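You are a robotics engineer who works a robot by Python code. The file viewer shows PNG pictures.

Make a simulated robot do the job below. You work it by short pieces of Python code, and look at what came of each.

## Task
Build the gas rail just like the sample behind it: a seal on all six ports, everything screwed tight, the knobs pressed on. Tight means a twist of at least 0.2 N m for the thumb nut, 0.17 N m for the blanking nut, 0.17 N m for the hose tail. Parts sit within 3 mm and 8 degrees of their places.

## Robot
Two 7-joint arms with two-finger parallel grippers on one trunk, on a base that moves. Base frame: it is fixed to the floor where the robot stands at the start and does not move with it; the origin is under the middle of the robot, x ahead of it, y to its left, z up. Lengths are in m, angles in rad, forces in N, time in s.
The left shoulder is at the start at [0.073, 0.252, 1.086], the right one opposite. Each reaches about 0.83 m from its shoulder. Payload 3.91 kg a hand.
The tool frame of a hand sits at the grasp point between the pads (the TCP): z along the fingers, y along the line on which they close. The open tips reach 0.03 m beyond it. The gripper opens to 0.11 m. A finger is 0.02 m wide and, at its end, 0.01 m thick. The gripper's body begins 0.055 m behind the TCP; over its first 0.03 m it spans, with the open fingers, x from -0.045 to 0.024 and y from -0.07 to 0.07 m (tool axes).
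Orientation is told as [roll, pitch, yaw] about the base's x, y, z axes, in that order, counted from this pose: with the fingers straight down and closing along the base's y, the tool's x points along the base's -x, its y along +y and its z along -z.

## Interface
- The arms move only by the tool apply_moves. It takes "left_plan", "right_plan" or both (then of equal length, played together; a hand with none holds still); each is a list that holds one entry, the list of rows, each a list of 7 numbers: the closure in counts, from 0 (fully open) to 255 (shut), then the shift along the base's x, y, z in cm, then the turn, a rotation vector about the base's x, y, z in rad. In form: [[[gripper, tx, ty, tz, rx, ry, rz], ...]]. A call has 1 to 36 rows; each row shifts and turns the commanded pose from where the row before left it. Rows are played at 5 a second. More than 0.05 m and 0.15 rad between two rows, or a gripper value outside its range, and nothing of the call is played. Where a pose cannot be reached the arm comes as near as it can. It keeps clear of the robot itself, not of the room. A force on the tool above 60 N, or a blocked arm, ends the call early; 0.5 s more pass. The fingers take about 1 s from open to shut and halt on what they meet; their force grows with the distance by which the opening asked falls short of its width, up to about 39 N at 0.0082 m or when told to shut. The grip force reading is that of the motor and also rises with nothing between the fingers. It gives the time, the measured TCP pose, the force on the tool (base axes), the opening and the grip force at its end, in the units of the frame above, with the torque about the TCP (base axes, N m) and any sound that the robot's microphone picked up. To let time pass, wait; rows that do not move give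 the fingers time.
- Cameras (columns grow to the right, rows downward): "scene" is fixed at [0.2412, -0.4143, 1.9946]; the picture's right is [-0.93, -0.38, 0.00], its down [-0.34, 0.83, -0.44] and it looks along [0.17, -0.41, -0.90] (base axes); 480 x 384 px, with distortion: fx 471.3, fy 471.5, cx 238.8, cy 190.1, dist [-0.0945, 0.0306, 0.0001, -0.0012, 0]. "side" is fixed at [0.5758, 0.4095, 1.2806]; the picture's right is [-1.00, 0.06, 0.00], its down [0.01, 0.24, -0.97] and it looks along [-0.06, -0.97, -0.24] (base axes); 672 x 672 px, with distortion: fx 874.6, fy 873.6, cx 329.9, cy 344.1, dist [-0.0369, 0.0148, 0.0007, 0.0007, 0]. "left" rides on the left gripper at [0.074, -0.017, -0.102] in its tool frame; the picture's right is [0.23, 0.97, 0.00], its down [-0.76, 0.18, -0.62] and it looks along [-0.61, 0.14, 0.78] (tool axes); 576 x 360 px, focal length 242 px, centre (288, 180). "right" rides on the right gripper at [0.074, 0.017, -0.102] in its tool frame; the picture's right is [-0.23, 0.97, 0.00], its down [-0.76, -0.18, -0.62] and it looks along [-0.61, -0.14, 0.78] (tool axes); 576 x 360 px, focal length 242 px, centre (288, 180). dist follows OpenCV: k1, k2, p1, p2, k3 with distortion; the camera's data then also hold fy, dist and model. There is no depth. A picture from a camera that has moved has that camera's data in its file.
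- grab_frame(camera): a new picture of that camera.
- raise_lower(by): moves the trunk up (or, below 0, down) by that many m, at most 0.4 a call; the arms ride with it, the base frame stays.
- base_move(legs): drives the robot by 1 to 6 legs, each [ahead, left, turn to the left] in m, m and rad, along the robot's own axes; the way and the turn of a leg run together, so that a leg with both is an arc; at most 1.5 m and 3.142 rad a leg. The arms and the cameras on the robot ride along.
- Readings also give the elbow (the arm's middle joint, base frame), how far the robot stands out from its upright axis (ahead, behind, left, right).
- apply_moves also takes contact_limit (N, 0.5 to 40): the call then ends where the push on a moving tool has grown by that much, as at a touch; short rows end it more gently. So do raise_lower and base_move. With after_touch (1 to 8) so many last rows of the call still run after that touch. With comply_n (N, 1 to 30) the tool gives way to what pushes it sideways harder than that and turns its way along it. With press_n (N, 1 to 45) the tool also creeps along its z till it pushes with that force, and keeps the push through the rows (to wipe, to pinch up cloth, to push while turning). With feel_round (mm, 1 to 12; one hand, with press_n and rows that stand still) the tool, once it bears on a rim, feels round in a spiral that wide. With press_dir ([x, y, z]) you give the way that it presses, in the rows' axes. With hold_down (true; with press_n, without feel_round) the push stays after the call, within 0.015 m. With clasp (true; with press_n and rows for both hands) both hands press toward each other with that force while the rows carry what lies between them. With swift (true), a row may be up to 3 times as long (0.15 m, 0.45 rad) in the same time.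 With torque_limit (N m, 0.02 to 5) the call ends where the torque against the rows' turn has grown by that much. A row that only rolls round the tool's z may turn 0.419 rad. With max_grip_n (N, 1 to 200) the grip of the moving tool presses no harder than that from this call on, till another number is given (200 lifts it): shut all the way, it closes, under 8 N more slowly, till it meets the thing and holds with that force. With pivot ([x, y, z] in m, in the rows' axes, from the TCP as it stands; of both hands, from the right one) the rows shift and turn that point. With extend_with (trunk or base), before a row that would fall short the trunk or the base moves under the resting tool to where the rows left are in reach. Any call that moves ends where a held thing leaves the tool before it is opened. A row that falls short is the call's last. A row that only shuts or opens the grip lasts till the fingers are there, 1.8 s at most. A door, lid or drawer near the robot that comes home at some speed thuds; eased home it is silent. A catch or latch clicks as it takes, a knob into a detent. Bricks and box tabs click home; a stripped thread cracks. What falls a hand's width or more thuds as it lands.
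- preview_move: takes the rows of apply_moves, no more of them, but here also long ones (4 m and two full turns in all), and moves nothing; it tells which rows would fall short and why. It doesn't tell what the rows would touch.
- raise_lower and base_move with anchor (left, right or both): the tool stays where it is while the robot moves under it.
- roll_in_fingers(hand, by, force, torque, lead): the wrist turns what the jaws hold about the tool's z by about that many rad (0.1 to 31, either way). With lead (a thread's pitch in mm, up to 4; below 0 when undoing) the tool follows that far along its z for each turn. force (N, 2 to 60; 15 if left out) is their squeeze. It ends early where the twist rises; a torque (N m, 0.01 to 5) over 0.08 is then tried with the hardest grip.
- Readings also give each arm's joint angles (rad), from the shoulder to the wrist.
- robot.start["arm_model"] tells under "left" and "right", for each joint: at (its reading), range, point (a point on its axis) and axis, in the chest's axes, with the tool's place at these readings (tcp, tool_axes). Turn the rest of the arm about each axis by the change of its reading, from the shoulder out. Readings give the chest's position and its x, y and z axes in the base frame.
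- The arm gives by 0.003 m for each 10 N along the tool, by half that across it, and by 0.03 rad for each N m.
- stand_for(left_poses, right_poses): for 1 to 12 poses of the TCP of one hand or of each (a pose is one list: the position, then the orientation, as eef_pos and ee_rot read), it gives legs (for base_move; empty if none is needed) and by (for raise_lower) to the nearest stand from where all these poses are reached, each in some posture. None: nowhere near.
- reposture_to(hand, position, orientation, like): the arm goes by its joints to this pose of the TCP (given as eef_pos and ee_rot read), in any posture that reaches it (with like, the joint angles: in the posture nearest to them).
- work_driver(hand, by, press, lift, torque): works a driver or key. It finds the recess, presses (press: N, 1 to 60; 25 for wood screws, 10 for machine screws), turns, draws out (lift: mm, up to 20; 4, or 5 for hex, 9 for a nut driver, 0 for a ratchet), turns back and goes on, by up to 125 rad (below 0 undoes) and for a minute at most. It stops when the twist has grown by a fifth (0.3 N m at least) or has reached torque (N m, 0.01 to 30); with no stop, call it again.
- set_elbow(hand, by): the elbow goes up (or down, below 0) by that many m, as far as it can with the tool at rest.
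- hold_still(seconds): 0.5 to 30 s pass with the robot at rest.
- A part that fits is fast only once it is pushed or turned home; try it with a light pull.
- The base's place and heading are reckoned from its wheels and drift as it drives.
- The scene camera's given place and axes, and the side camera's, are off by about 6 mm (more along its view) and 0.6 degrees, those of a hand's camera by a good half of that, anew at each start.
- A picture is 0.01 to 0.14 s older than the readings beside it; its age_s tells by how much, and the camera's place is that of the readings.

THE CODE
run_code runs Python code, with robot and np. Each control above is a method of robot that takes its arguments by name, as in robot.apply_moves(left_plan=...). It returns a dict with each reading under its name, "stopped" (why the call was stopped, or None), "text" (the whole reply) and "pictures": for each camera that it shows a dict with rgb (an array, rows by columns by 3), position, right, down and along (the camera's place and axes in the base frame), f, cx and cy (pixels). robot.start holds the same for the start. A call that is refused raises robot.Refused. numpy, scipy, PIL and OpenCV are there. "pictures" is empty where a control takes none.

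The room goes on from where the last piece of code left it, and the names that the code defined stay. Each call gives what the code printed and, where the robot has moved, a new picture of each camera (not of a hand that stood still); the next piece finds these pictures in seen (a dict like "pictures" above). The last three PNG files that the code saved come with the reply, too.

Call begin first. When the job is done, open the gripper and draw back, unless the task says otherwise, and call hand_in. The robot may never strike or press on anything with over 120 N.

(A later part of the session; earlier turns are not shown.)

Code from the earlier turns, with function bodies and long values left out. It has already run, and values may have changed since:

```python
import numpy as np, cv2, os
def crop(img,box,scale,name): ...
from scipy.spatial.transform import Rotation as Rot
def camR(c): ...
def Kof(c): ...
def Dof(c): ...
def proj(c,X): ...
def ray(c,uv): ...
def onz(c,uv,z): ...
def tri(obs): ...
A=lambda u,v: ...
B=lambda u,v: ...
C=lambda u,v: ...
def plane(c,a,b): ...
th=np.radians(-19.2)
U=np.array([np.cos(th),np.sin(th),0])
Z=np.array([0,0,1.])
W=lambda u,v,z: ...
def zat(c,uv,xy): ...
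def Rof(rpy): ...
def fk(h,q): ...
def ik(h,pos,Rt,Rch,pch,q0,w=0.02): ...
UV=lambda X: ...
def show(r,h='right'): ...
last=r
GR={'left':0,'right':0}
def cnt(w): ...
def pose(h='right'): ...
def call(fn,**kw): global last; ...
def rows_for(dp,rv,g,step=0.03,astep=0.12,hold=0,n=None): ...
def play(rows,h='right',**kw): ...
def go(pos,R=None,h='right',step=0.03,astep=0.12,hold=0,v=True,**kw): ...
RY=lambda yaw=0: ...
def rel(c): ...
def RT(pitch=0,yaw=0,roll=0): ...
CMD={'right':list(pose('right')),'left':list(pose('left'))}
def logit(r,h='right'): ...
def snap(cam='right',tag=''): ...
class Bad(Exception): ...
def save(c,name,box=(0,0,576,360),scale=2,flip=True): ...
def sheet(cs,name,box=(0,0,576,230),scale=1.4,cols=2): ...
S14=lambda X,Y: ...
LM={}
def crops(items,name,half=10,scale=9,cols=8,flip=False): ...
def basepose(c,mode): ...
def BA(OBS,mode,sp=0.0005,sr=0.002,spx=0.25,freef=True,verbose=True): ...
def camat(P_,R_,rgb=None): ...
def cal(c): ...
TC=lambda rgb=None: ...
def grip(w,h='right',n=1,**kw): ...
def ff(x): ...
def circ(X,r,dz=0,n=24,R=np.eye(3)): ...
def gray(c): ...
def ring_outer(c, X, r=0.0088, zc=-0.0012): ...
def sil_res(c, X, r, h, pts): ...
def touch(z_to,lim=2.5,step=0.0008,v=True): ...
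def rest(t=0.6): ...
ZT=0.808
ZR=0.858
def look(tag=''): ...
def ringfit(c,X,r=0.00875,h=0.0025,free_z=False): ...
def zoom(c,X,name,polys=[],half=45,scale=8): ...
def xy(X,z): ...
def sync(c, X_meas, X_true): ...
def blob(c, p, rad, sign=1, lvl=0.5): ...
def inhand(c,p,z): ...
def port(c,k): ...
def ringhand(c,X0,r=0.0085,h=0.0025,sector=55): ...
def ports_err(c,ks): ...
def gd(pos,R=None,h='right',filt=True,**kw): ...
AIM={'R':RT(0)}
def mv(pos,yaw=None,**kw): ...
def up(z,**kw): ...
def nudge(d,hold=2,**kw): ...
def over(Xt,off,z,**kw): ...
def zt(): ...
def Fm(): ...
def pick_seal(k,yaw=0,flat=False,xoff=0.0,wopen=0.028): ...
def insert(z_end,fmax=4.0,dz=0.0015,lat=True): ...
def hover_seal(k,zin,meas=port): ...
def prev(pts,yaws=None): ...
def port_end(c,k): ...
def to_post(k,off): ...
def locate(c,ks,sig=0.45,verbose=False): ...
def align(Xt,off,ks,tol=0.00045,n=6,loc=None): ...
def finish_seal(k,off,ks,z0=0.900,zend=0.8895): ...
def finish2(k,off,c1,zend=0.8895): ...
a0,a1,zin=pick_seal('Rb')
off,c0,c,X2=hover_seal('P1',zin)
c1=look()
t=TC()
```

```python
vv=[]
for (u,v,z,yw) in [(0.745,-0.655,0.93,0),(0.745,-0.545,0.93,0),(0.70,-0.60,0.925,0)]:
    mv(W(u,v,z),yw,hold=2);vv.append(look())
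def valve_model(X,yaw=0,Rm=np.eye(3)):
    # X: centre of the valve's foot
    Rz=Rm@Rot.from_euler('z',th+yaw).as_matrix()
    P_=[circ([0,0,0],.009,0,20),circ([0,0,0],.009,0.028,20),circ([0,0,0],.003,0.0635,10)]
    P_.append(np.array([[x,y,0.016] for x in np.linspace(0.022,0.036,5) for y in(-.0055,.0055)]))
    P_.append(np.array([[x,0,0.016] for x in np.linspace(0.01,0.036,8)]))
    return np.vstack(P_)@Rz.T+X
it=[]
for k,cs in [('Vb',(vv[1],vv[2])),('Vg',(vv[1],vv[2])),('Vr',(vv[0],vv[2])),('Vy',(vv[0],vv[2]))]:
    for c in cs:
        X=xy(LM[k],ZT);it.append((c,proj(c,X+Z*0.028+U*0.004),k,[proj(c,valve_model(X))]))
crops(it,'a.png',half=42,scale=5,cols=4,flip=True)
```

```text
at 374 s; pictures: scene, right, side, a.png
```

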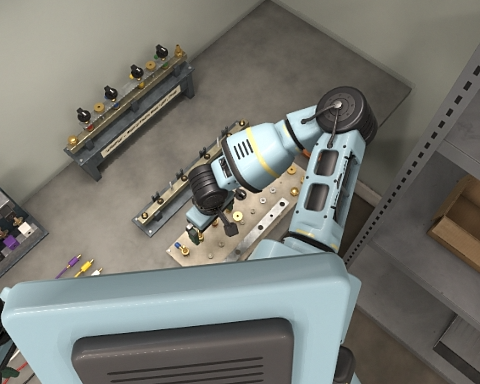

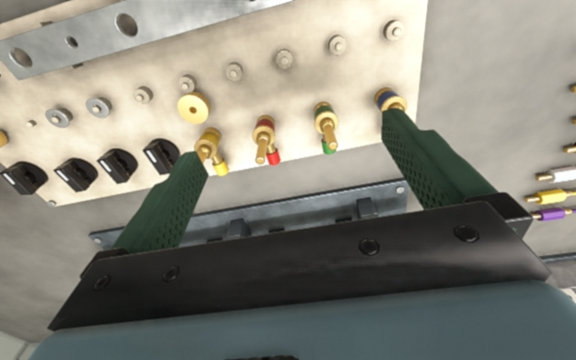

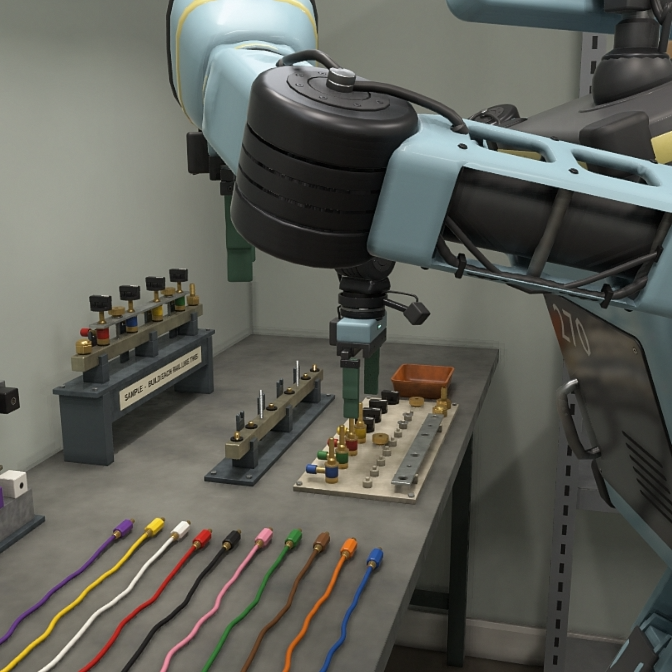

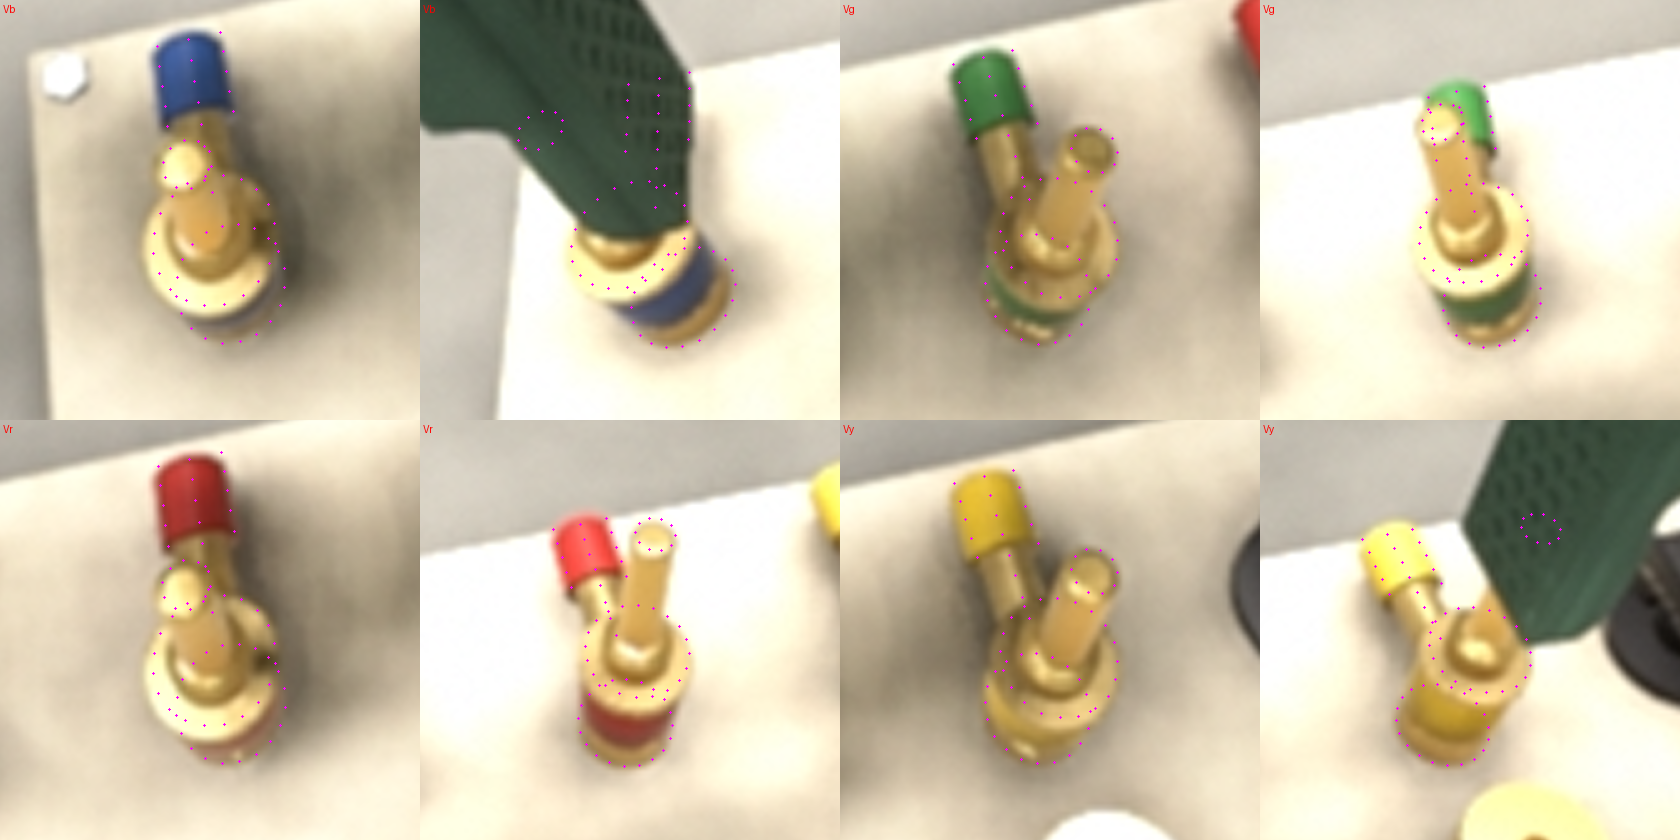

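```python
for k,vv_ in zip(('Vb','Vg','Vr','Vy'),(-0.5166,-0.5716,-0.6266,-0.6816)): LM[k]=W(0.7214,vv_,0.8715)
Rdown=lambda: AIM['R']
def valve_hand(off):
    # model points in the tool frame for a valve whose foot centre is at off
    P_=[circ([0,0,0],.009,0,24),circ([0,0,0],.009,-0.0255,24),circ([0,0,0],.003,-0.0635,10),np.array([[-x,y,-0.016] for x in np.linspace(0.022,0.036,5) for y in(-.0055,.0055)])]
    return np.vstack(P_)+off
def pick_valve(k):
    X=LM[k];GR['right']=cnt(0.034)
    up(max(0.97,CMD['right'][0][2]));over(X,[0,0,0],0.97,yaw=0);over(X,[0,0,0],0.915,hold=2);c=look()
    over(X,[0,0,0],0.87,step=0.012);over(X,[0,0,0],0.846,step=0.006,hold=2);print(Fm());a0=look()
    grip(0.0,max_grip_n=15,n=3);a1=look();print('F',Fm())
    off=a1['R'].T@(xy(X,ZT)-a1['P']);print('off by pose',off*1000)
    nudge(Z*0.016,step=0.003,hold=2);print('F',Fm());up(0.98,hold=2);show(last)
    return c,a0,a1,off
c,a0,a1,off=pick_valve('Vr')
over(LM['P1'],[0,0,0],0.98,hold=2);c0=look();t=TC()
off=np.array([off[0],-0.0001,off[2]])
crops([(c,proj(c,LM['Vr']-Z*0.03),'',[proj(c,valve_model(xy(LM['Vr'],ZT)))])]+[(x,proj(t,[0,0,0.012]),'',[proj(t,valve_hand(off))]) for x in (a0,a1,c0)],'a.png',half=52,scale=4,cols=4,flip=True)
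crops([(c0,proj(t,[0,0,0.022]),'',[proj(t,valve_hand(off))])],'b.png',half=36,scale=12,cols=1,flip=True)
```

```text
[-0.1896 -0.246  -0.11  ]
t 382.0 stop None | uvz [ 0.7228 -0.6271  0.8467] rot [0.002, 0.001, -0.335] F [0.5, -0.6, -0.4] M [-0.02, 0.02, 0.01] w 0.0192 gf 14.1 elb [ 0.553 -0.825  1.204]
F [-0.1265 -0.0017  0.    ]
off by pose [ 0.3156 -0.0706 38.2974]
F [-0.0911 -0.2858 -0.87  ]
t 385.1 stop None | uvz [ 0.7205 -0.6251  0.9797] rot [0.002, 0.003, -0.335] F [1.1, 0.3, -1.2] M [0.03, -0.04, 0.0] w 0.0192 gf 13.7 elb [ 0.518 -0.82   1.309]
at 387 s; pictures: scene, right, side, a.png, b.png
```

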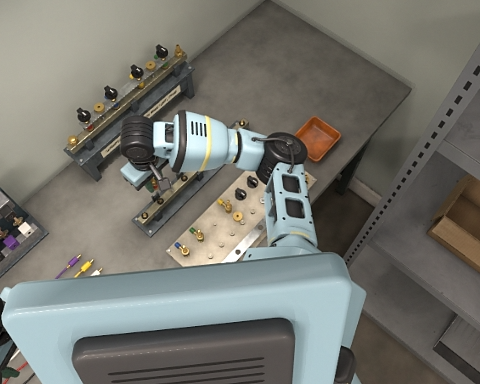

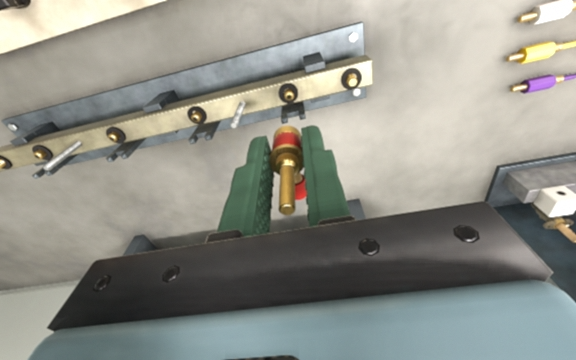

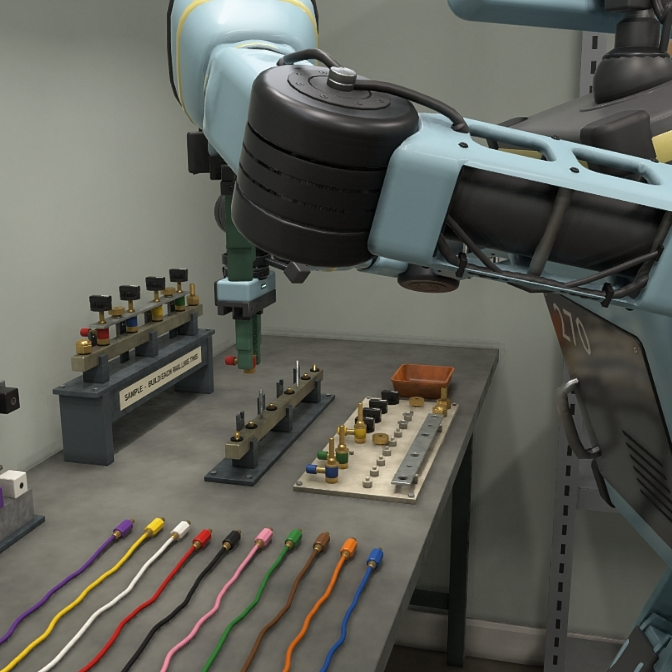

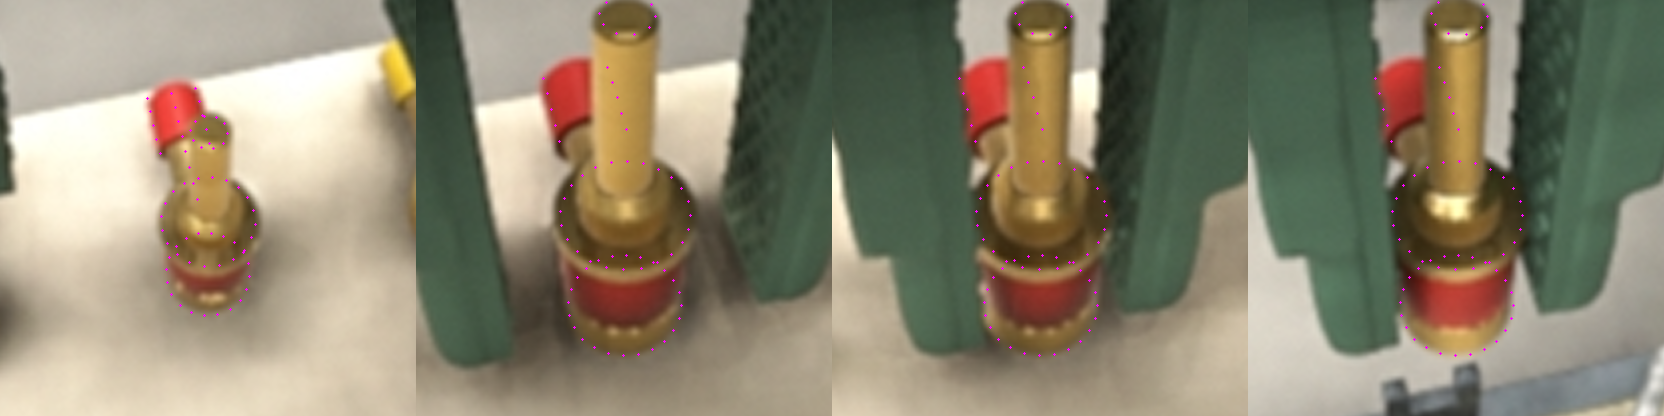

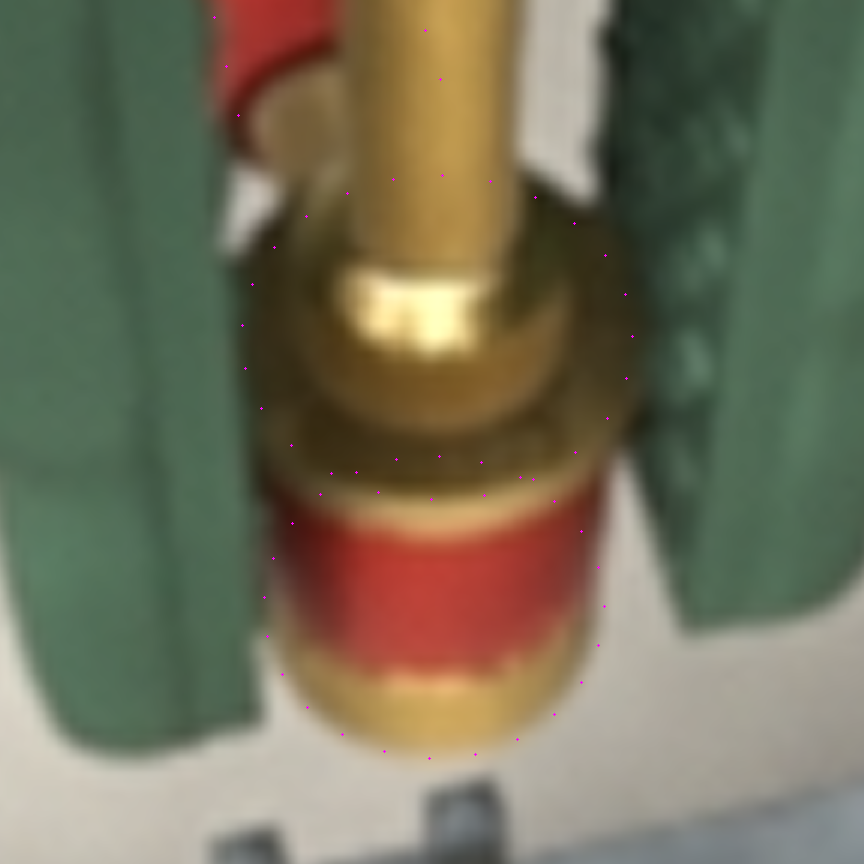

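```python
def settle(Xt,off,z,n=3,tol=0.0005):
    for it in range(n):
        over(Xt,off,z,step=0.008,hold=2);c=look();e=Xt-(c['P']+c['R']@off);e[2]=0;print('  err',UV(e)[:2]*1000,'z',c['P'][2].round(4))
        CMD['right'][0][:2]=c['P'][:2]
        if np.linalg.norm(e)<tol:break
    return c
def seat_valve(k,off):
    over(LM[k],off,0.98);over(LM[k],off,0.94,hold=2);c0=look()
    c1=settle(LM[k],off,0.870+off[2])
    ok=insert(0.856+off[2],fmax=6);c2=look();print('foot z',zt()-off[2])
    crops([(x,proj(TC(),[0,0,0.022]),'',[proj(x,circ(xy(LM[k],ZR+0.002),.0087))]) for x in (c0,c1,c2)],'a.png',half=45,scale=6,cols=3,flip=True)
    sd=snap('side');crops([(sd,proj(sd,LM[k])+[5,0],'')],'b.png',half=40,scale=8,cols=1)
    return zt()-off[2]
seat_valve('P1',off)
```

```text
err [-0.3491 -0.0783] z 0.9087
  z 0.908 cmd 0.9072 F [-0.2 -0.6 -0.7]
  z 0.9057 cmd 0.9057 F [-0.2  0.1 -1.1]
  z 0.9044 cmd 0.9042 F [ 0.  -0.1 -0.6]
  z 0.9033 cmd 0.9027 F [-0.3 -0.1  0. ]
  z 0.9003 cmd 0.9012 F [ 0.1  0.3 -1. ]
  z 0.8998 cmd 0.8997 F [-0.7 -0.1 -0.6]
  z 0.8994 cmd 0.8982 F [-0.7 -0.3  2. ]
  z 0.8994 cmd 0.8967 F [-1.1 -0.4  6.6]
foot z 0.8611026163985678
at 397 s; pictures: scene, right, side, a.png, b.png
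```

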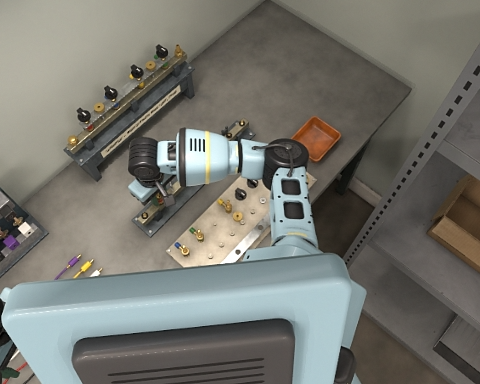

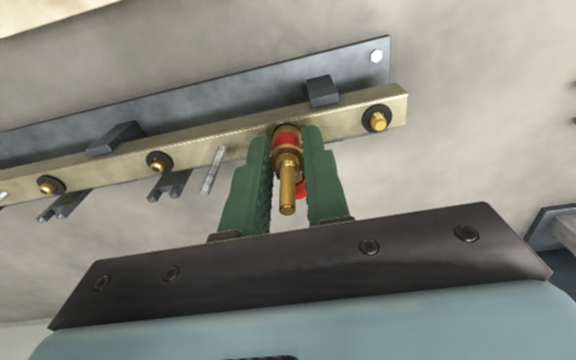

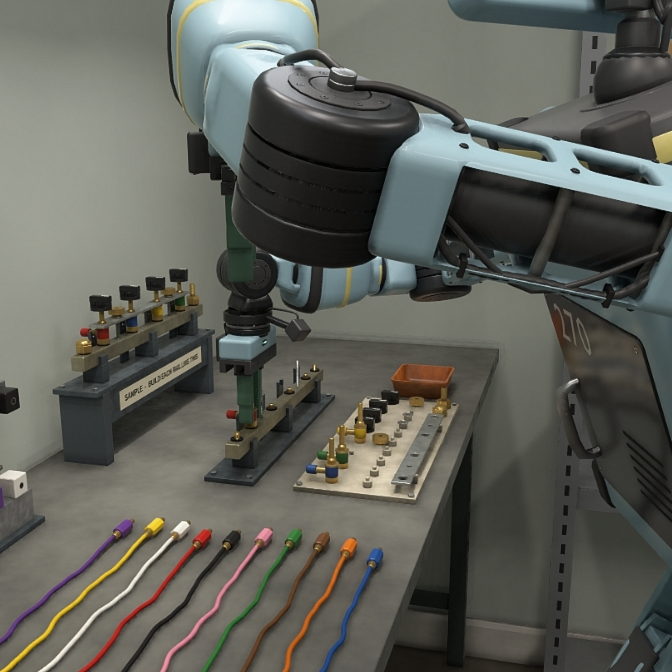

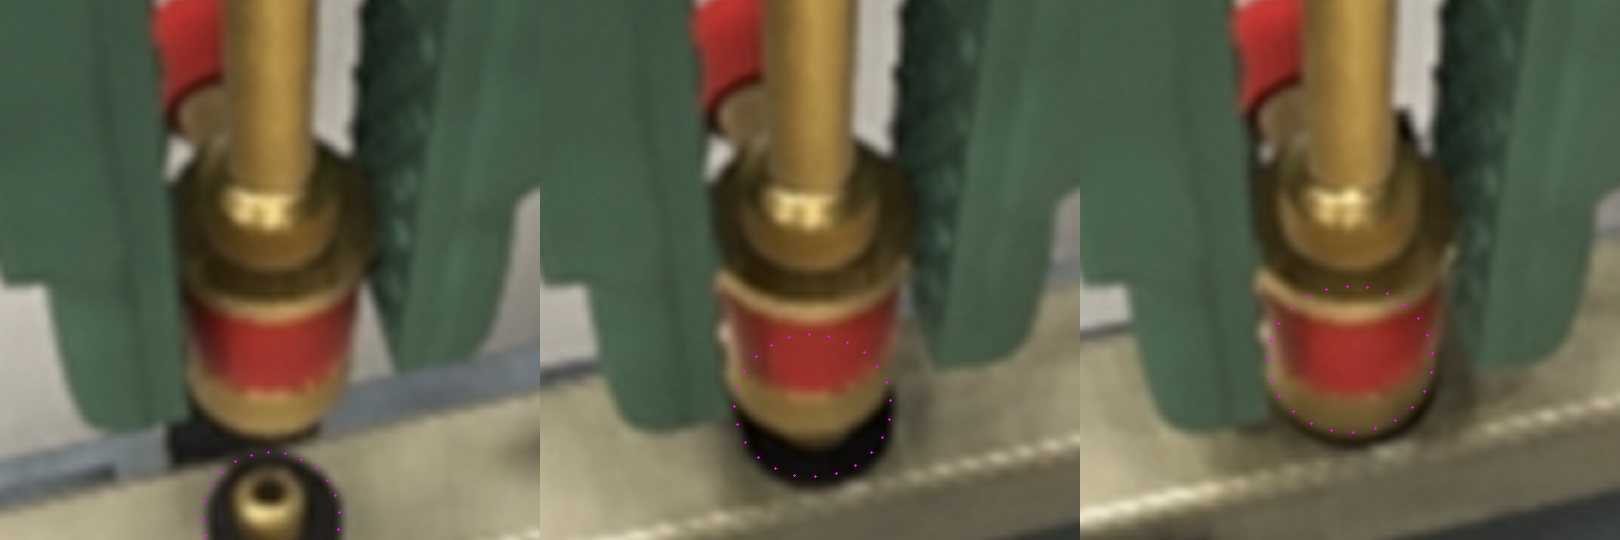

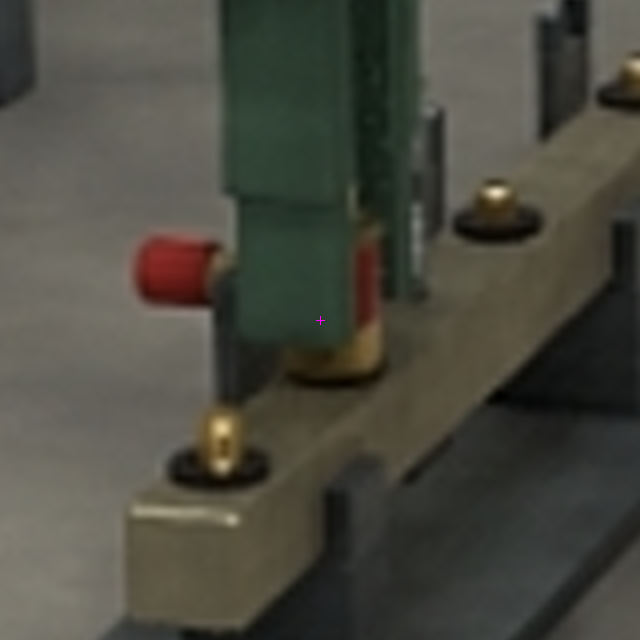

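```python
def release(w=0.034,z=0.98,unload=0.002):
    nudge(Z*unload,hold=2);grip(w,n=2);nudge(Z*0.012,step=0.004,hold=0);up(z,step=0.015,hold=2)
release();cr=look()
c,a0,a1,off=pick_valve('Vb')
off=np.array([off[0],-0.0001,off[2]])
over(LM['P2'],off,0.98,hold=2);c0=look();t=TC()
crops([(cr,proj(cr,LM['P1']+Z*0.02),'',[proj(cr,valve_model(xy(LM['P1'],0.8605)))])]+[(x,proj(t,[0,0,0.012]),'',[proj(t,valve_hand(off))]) for x in (a1,c0)],'a.png',half=52,scale=5,cols=3,flip=True)
```

```text
t 398.5 stop None | uvz [ 0.8597 -0.5683  0.8992] rot [0.001, -0.002, -0.334] F [-0.7, 0.2, 0.0] M [-0.02, 0.02, 0.02] w 0.0344 gf 0.0 elb [ 0.619 -0.759  1.074]
[ 0.1223  0.3179 -0.15  ]
t 408.5 stop None | uvz [ 0.7212 -0.5155  0.8454] rot [-0.001, 0.001, -0.331] F [0.5, 0.7, 0.0] M [-0.02, 0.03, -0.01] w 0.0195 gf 13.1 elb [ 0.581 -0.788  1.071]
F [-0.0493  0.1417  0.15  ]
off by pose [-0.0795 -0.4083 37.6284]
F [-0.1374 -0.3655 -0.39  ]
t 411.5 stop None | uvz [ 0.7228 -0.5157  0.98  ] rot [-0.001, 0.001, -0.331] F [1.3, 0.1, -1.0] M [0.0, 0.0, 0.05] w 0.0195 gf 13.0 elb [ 0.6   -0.791  1.116]
at 414 s; pictures: scene, right, side, a.png
```

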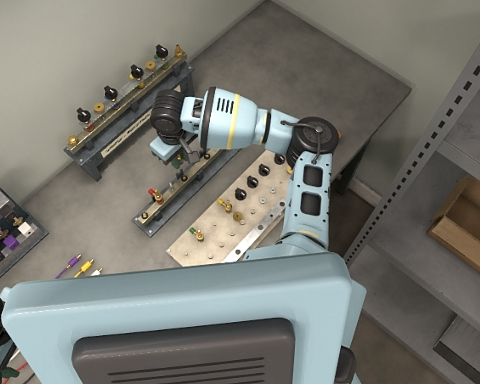

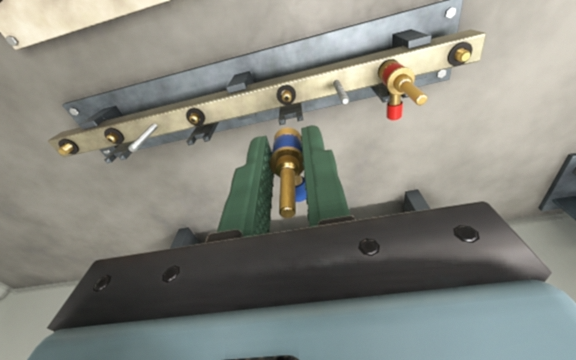

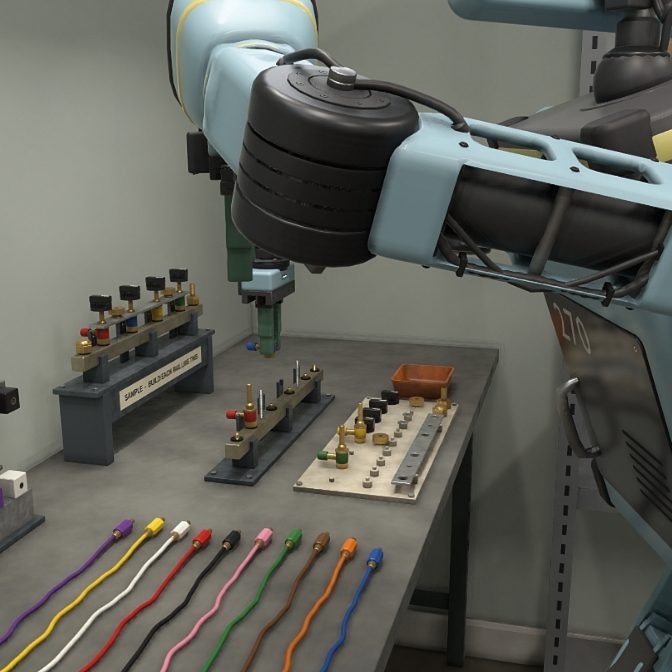

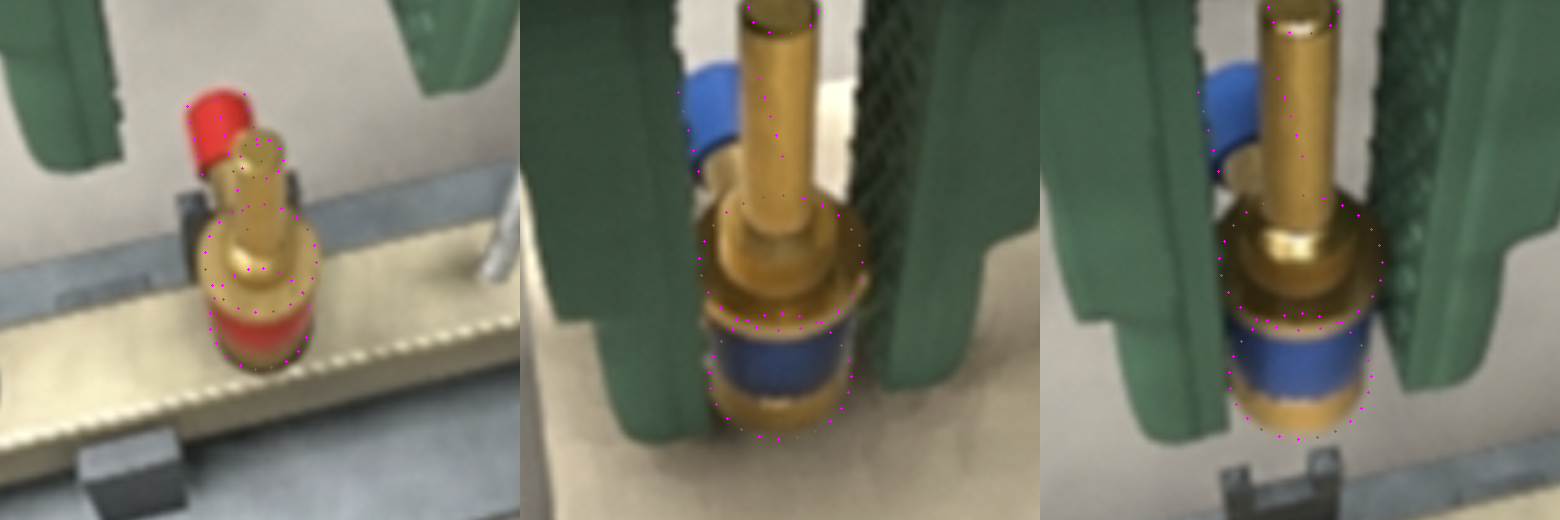

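```python
off[0]-=0.0005
zf=seat_valve('P2',off)
if abs(zf-0.8605)<0.0015:
    release();cr=look()
    c,a0,a1,off=pick_valve('Vy')
    off=np.array([off[0],-0.0001,off[2]])
    over(LM['P3'],off,0.98,hold=2);c0=look();t=TC()
    crops([(cr,proj(cr,LM['P2']+Z*0.02),'',[proj(cr,valve_model(xy(LM['P2'],0.8605)))])]+[(x,proj(t,[0,0,0.012]),'',[proj(t,valve_hand(off))]) for x in (a1,c0)],'c.png',half=52,scale=5,cols=3,flip=True)
```

```text
err [-0.1278 -0.1658] z 0.9072
  z 0.9047 cmd 0.9059 F [ 0.2  0.2 -0.9]
  z 0.9048 cmd 0.9044 F [-0.1 -0.6 -0.4]
  z 0.903 cmd 0.9029 F [-0.4 -0.3  0.2]
  z 0.9025 cmd 0.9014 F [-0.1 -0.2 -1.1]
  z 0.9005 cmd 0.8999 F [-0.4 -0.2 -1. ]
  z 0.8976 cmd 0.8984 F [-0.1 -0.2 -0.8]
  z 0.8975 cmd 0.8969 F [-0.2 -0.3  2.2]
  z 0.8975 cmd 0.8954 F [-0.8 -0.   4.7]
  z 0.8974 cmd 0.8939 F [-1.6 -0.   8.4]
foot z 0.8597716277045603
t 426.6 stop None | uvz [ 0.8577 -0.6567  0.8976] rot [-0.003, 0.001, -0.332] F [0.0, 0.9, -0.4] M [0.0, -0.02, 0.05] w 0.0345 gf 0.0 elb [ 0.587 -0.798  1.116]
[ 0.2776  0.0543 -0.01  ]
t 436.1 stop None | uvz [ 0.7223 -0.682   0.8462] rot [-0.003, 0.003, -0.337] F [0.6, 0.4, 0.3] M [0.0, 0.03, -0.01] w 0.019 gf 14.8 elb [ 0.543 -0.829  1.238]
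F [-0.0923 -0.191   0.04  ]
off by pose [ 0.1105  0.1529 38.0327]
F [-0.5081  0.3949 -0.49  ]
t 439.2 stop None | uvz [ 0.721  -0.6809  0.9817] rot [-0.003, 0.003, -0.337] F [-0.7, 0.4, -0.6] M [0.04, 0.04, -0.02] w 0.019 gf 14.2 elb [ 0.489 -0.822  1.325]
at 441 s; pictures: scene, right, side, a.png, b.png, c.png
```

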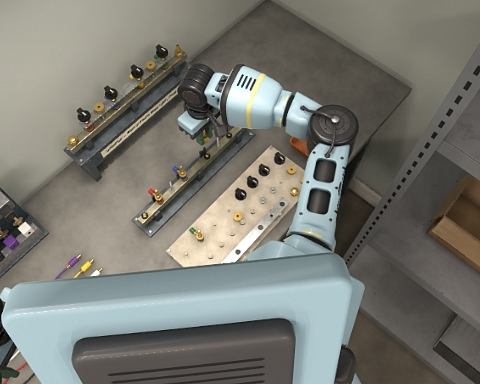

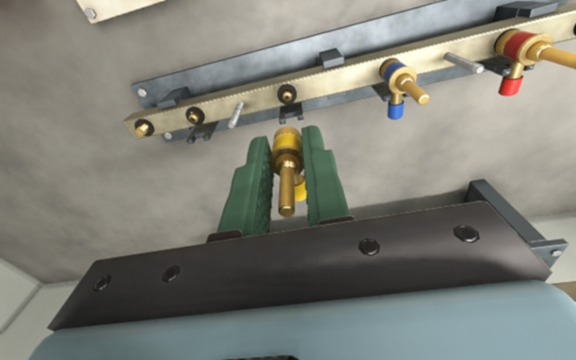

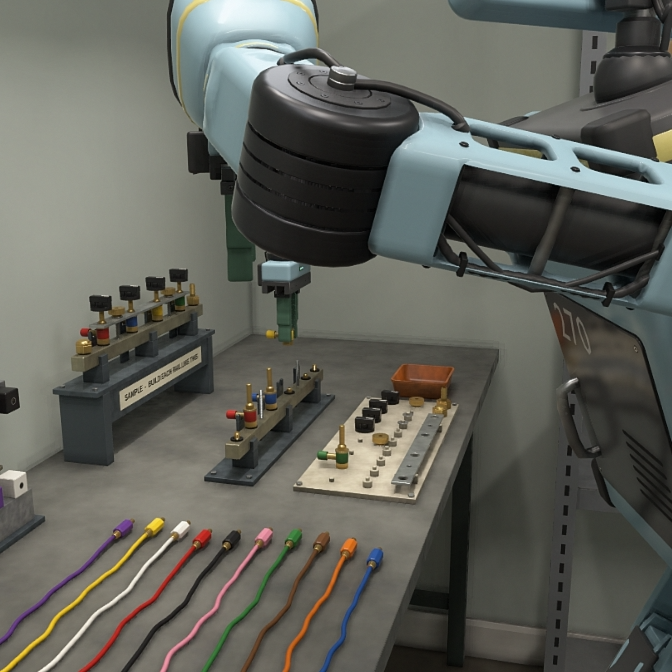

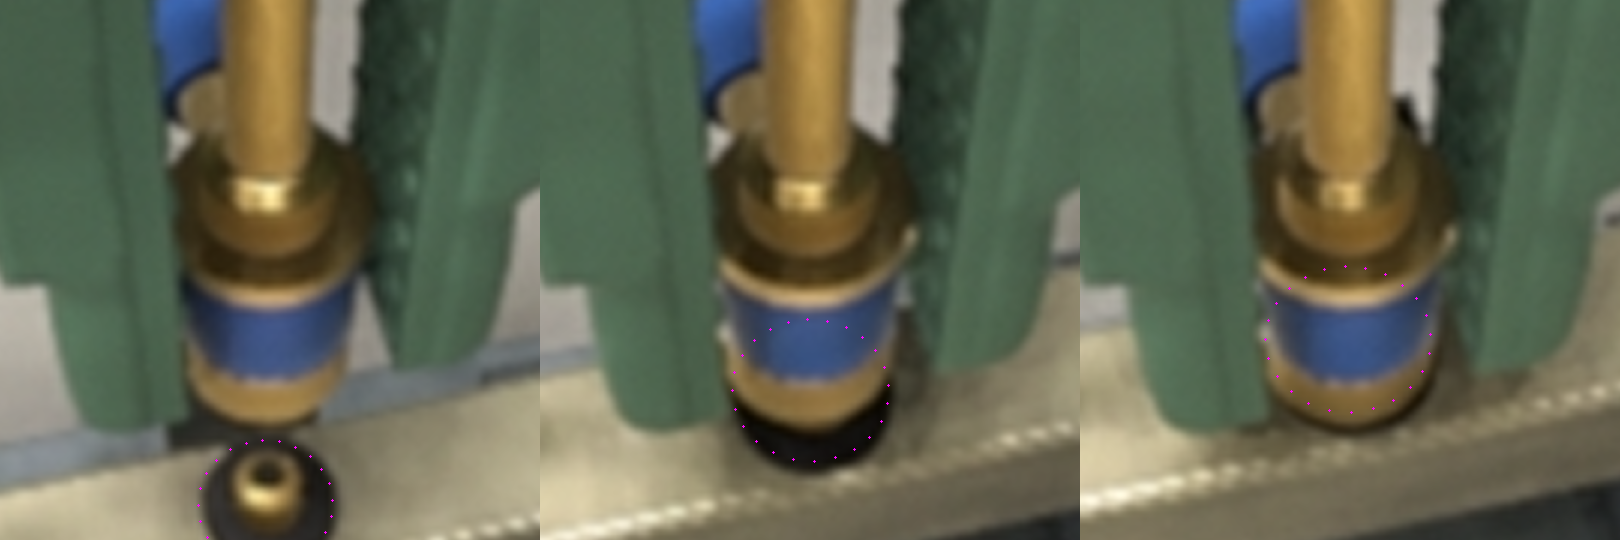

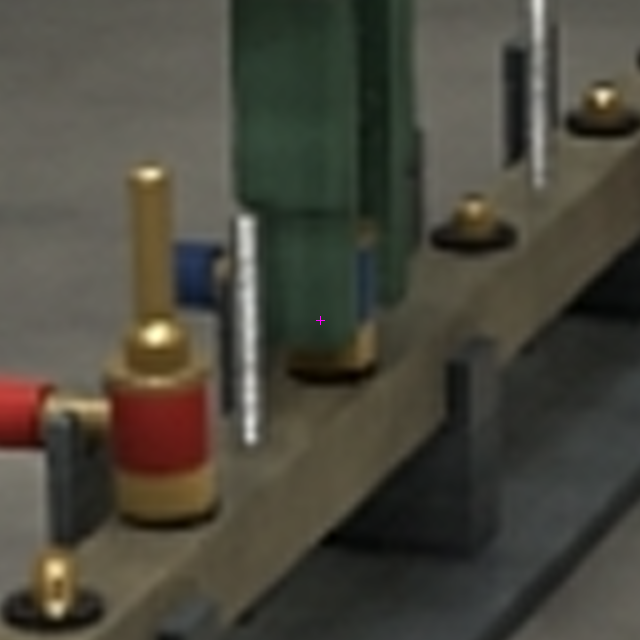

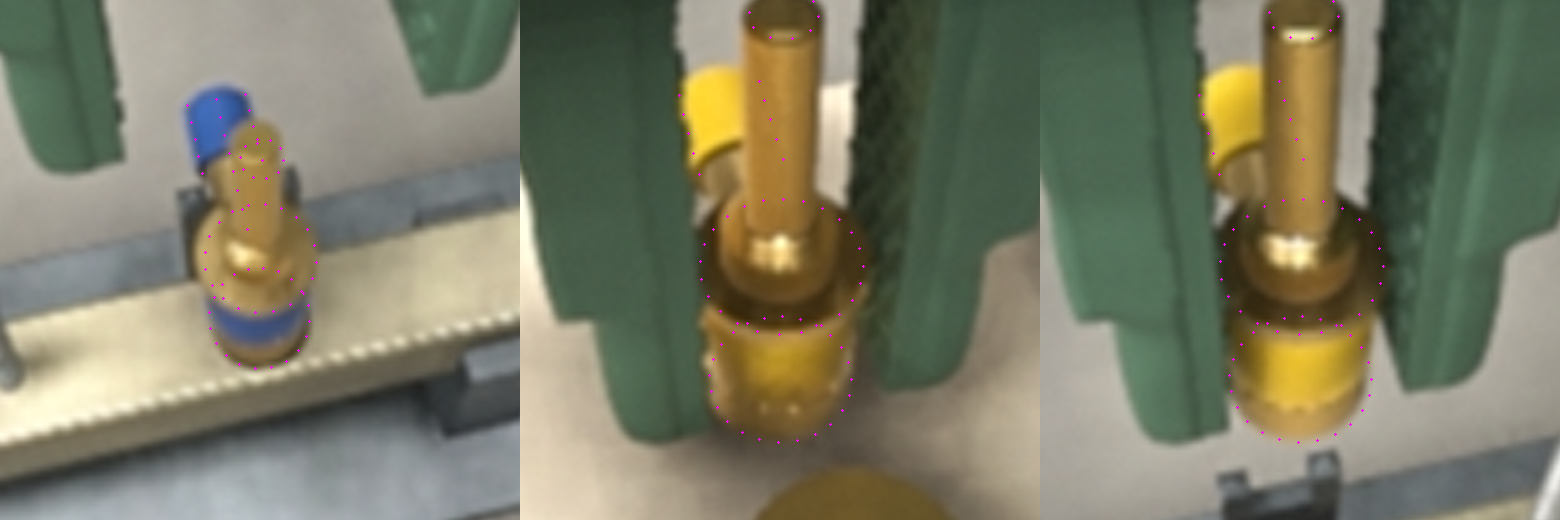

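```python
off[0]-=0.0002
zf=seat_valve('P3',off)
if abs(zf-0.8605)<0.0015:
    release();cr=look()
    c,a0,a1,off=pick_valve('Vg')
    off=np.array([off[0],-0.0001,off[2]])
    over(LM['P4'],off,0.98,hold=2);c0=look();t=TC()
    crops([(cr,proj(cr,LM['P3']+Z*0.02),'',[proj(cr,valve_model(xy(LM['P3'],0.8605)))])]+[(x,proj(t,[0,0,0.012]),'',[proj(t,valve_hand(off))]) for x in (a1,c0)],'c.png',half=52,scale=5,cols=3,flip=True)
```

```text
err [0.4961 0.5045] z 0.9076
  err [ 0.2418 -0.411 ] z 0.9083
  z 0.9061 cmd 0.907 F [ 0.1  0.1 -0.6]
  z 0.9054 cmd 0.9055 F [ 0.1  0.  -0.8]
  z 0.9036 cmd 0.904 F [ 0.2 -0.  -0.5]
  z 0.9021 cmd 0.9025 F [-0.5 -0.3  0.9]
  z 0.901 cmd 0.901 F [-0.2  0.1 -1. ]
  z 0.898 cmd 0.8995 F [-0.2 -0.2 -0.8]
  z 0.8975 cmd 0.898 F [-0.2 -0.2  1. ]
  z 0.8975 cmd 0.8965 F [-0.9 -0.7  4.1]
  z 0.8978 cmd 0.895 F [-1.6 -0.5  7.6]
foot z 0.8597673069916582
t 454.4 stop None | uvz [ 0.8594 -0.7463  0.8979] rot [-0.003, 0.004, -0.337] F [-0.4, 0.3, -0.1] M [-0.02, 0.01, 0.0] w 0.034 gf 0.2 elb [ 0.567 -0.818  1.155]
[-0.0497 -0.0702 -0.6   ]
t 465.2 stop None | uvz [ 0.7218 -0.5707  0.8453] rot [0.001, -0.002, -0.334] F [-0.3, 0.1, 0.1] M [0.04, -0.03, 0.01] w 0.0191 gf 13.8 elb [ 0.56  -0.818  1.129]
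F [-0.0555  0.1289  0.02  ]
off by pose [ 0.1915 -0.8669 37.1744]
F [ 0.3503  0.0584 -0.87  ]
t 468.3 stop None | uvz [ 0.7216 -0.5707  0.9801] rot [0.001, 0.0, -0.334] F [-0.6, -0.3, -1.0] M [-0.01, -0.01, -0.02] w 0.0191 gf 14.1 elb [ 0.554 -0.824  1.218]
at 471 s; pictures: scene, right, side, a.png, b.png, c.png
```

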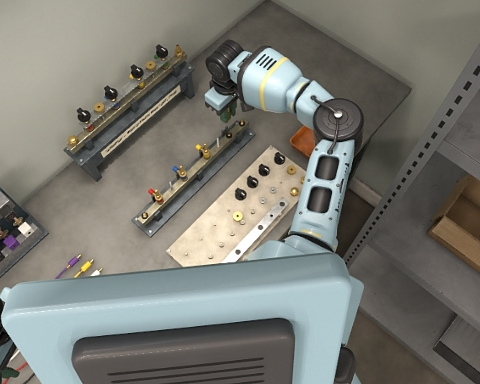

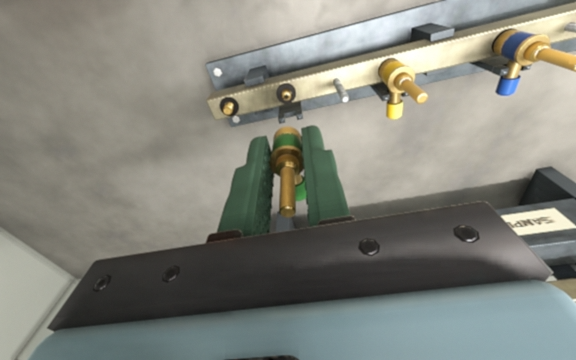

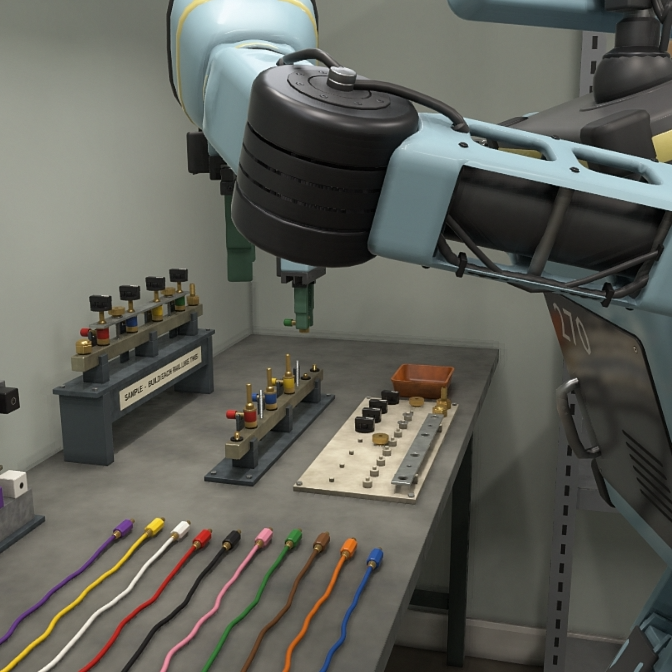

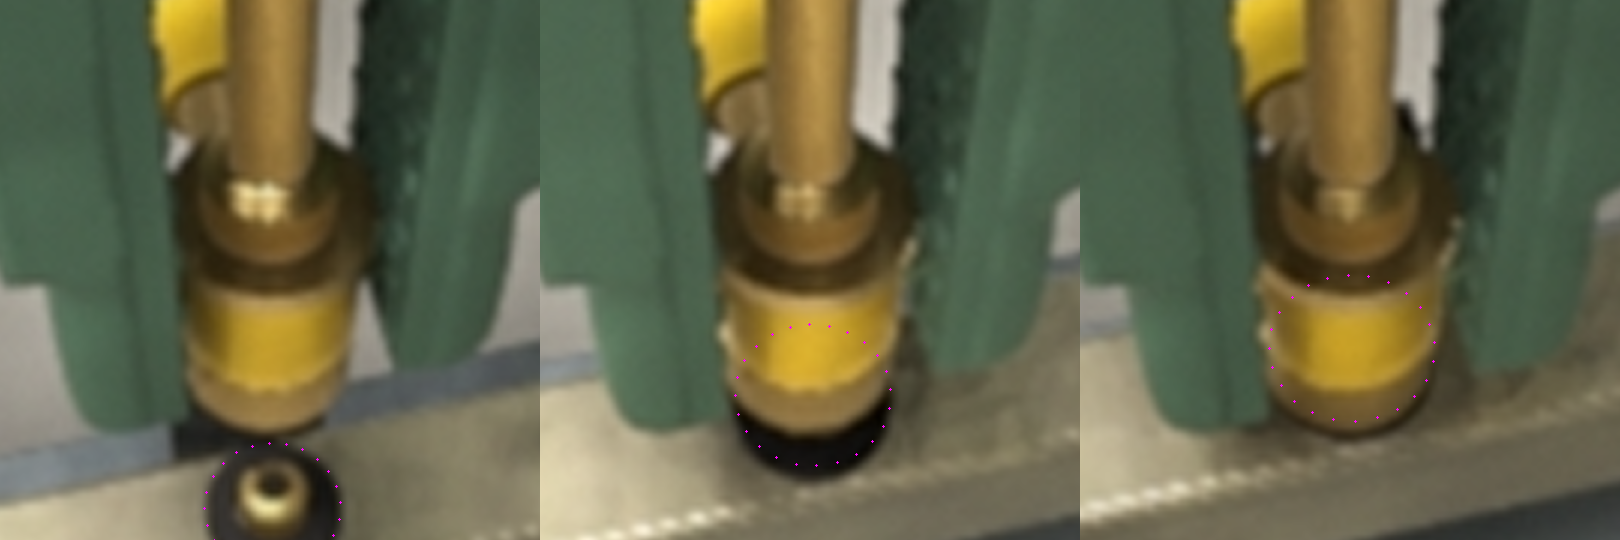

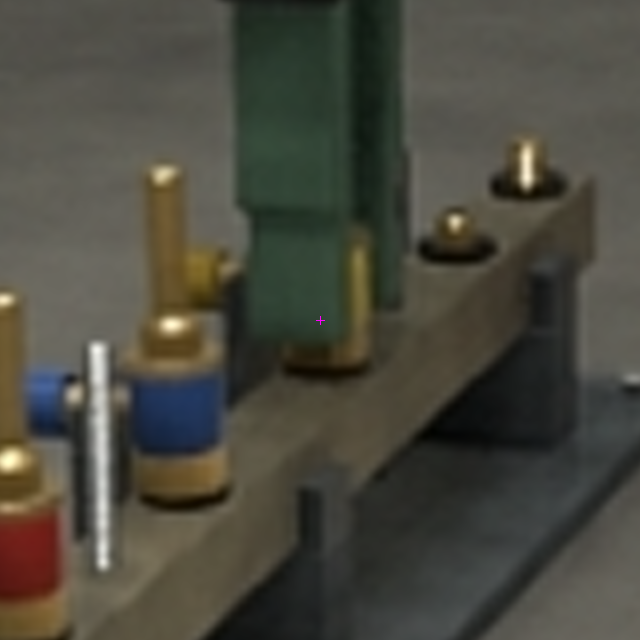

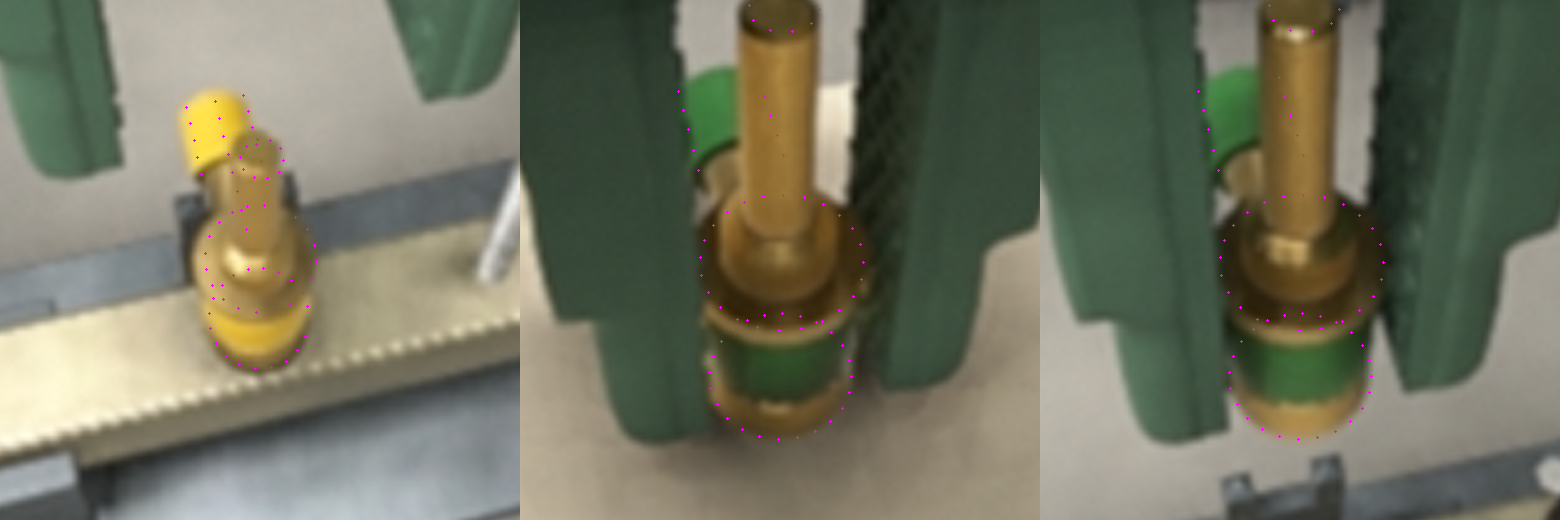

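```python
off[0]-=0.0001
zf=seat_valve('P4',off)
if abs(zf-0.8605)<0.0015:
    release();grip(0.11);sv=[]
    for (u,v) in [(0.87,-0.83),(0.87,-0.72),(0.87,-0.60),(0.83,-0.62),(0.83,-0.79)]:
        mv(W(u,v,0.985),hold=2);sv.append(look())
    sheet(sv[:4],'c.png',box=(0,0,576,230),scale=1.4,cols=2)
```

```text
err [-0.1804  0.1572] z 0.907
  z 0.9061 cmd 0.9057 F [-0.3  0.1 -0.5]
  z 0.9039 cmd 0.9042 F [-0.4 -0.3 -0.4]
  z 0.9037 cmd 0.9027 F [-0.1 -0.1 -0.7]
  z 0.9019 cmd 0.9012 F [-0.2 -0.4 -1.1]
  z 0.9008 cmd 0.8997 F [-0.1  0.2 -0.7]
  z 0.899 cmd 0.8982 F [-1.6  1.1 -0.1]
  z 0.899 cmd 0.8967 F [-0.9  0.4  3.1]
  z 0.8989 cmd 0.8952 F [-0.5 -0.9  5.1]
clock: 481.8
left_eef_pos: [0.6136, -0.3928, 1.1851]
left_ee_rot: [0.0, 0.005, 0.001]
left_force: [-0.3, 0.8, -0.3]
left_mean force: [-0.06, -0.09, 0.07]
left_moment: [0.02, 0.05, 0.01]
left_grip_width: 0.1098
left_grip_force: 0.0
left_joint angles: [2.094, 0.117, -1.225, 1.524, -1.407, 1.941, -1.674]
left_elbow: [0.5557, -0.1151, 1.2603]
right_eef_pos: [0.5352, -1.0731, 0.8989]
right_ee_rot: [0.0, -0.002, -0.334]
right_force: [-1.2, 0.6, 7.1]
right_mean force: [-1.85, 0.91, 6.98]
right_moment: [0.0, -0.01, 0.01]
right_grip_width: 0.0191
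right_grip_force: 13.8
right_joint angles: [0.588, 1.527, -0.515, 1.272, 1.614, -1.286, 0.047]
right_elbow: [0.2586, -0.9628, 1.1734]
right joints allow a turn about the tool's z of: [2.793, -2.967]
trunk travel left (down, up): [-0.452, 0.062]
robot x, y, heading: [0.1845, -0.3754, -0.002]
stands out: [0.481, 0.28, 0.331, 0.757]
chest position: [0.2083, -0.3759, 1.2013]
chest axes: [[0.9378, 0.0003, -0.3472], [-0.0006, 1.0, -0.0007], [0.3472, 0.0008, 0.9378]]
Traceback (most recent call last):
  File "code31", line 43, in insert
    r=nudge(-Z*d+l,hold=3);F=Fm();print('  z',zt(),'cmd',CMD['right'][0][2].round(4),'F',F.round(1))
  File "code31", line 19, in nudge
    def nudge(d,hold=2,**kw): return gd(CMD['right'][0]+np.array(d),hold=hold,filt=False,**kw)
                                     ~~^^^^^^^^^^^^^^^^^^^^^^^^^^^^^^^^^^^^^^^^^^^^^^^^^^^^^^^
  File "code31", line 6, in gd
    r=_gd(pos,R,h=h,**kw)
  File "code13", line 16, in gd
    print(r['text']);CMD[h]=[pm,Rm];raise Bad('off aim')
                                    ^^^^^^^^^^^^^^^^^^^^
Bad: off aim
at 482 s; pictures: scene, right, side
```

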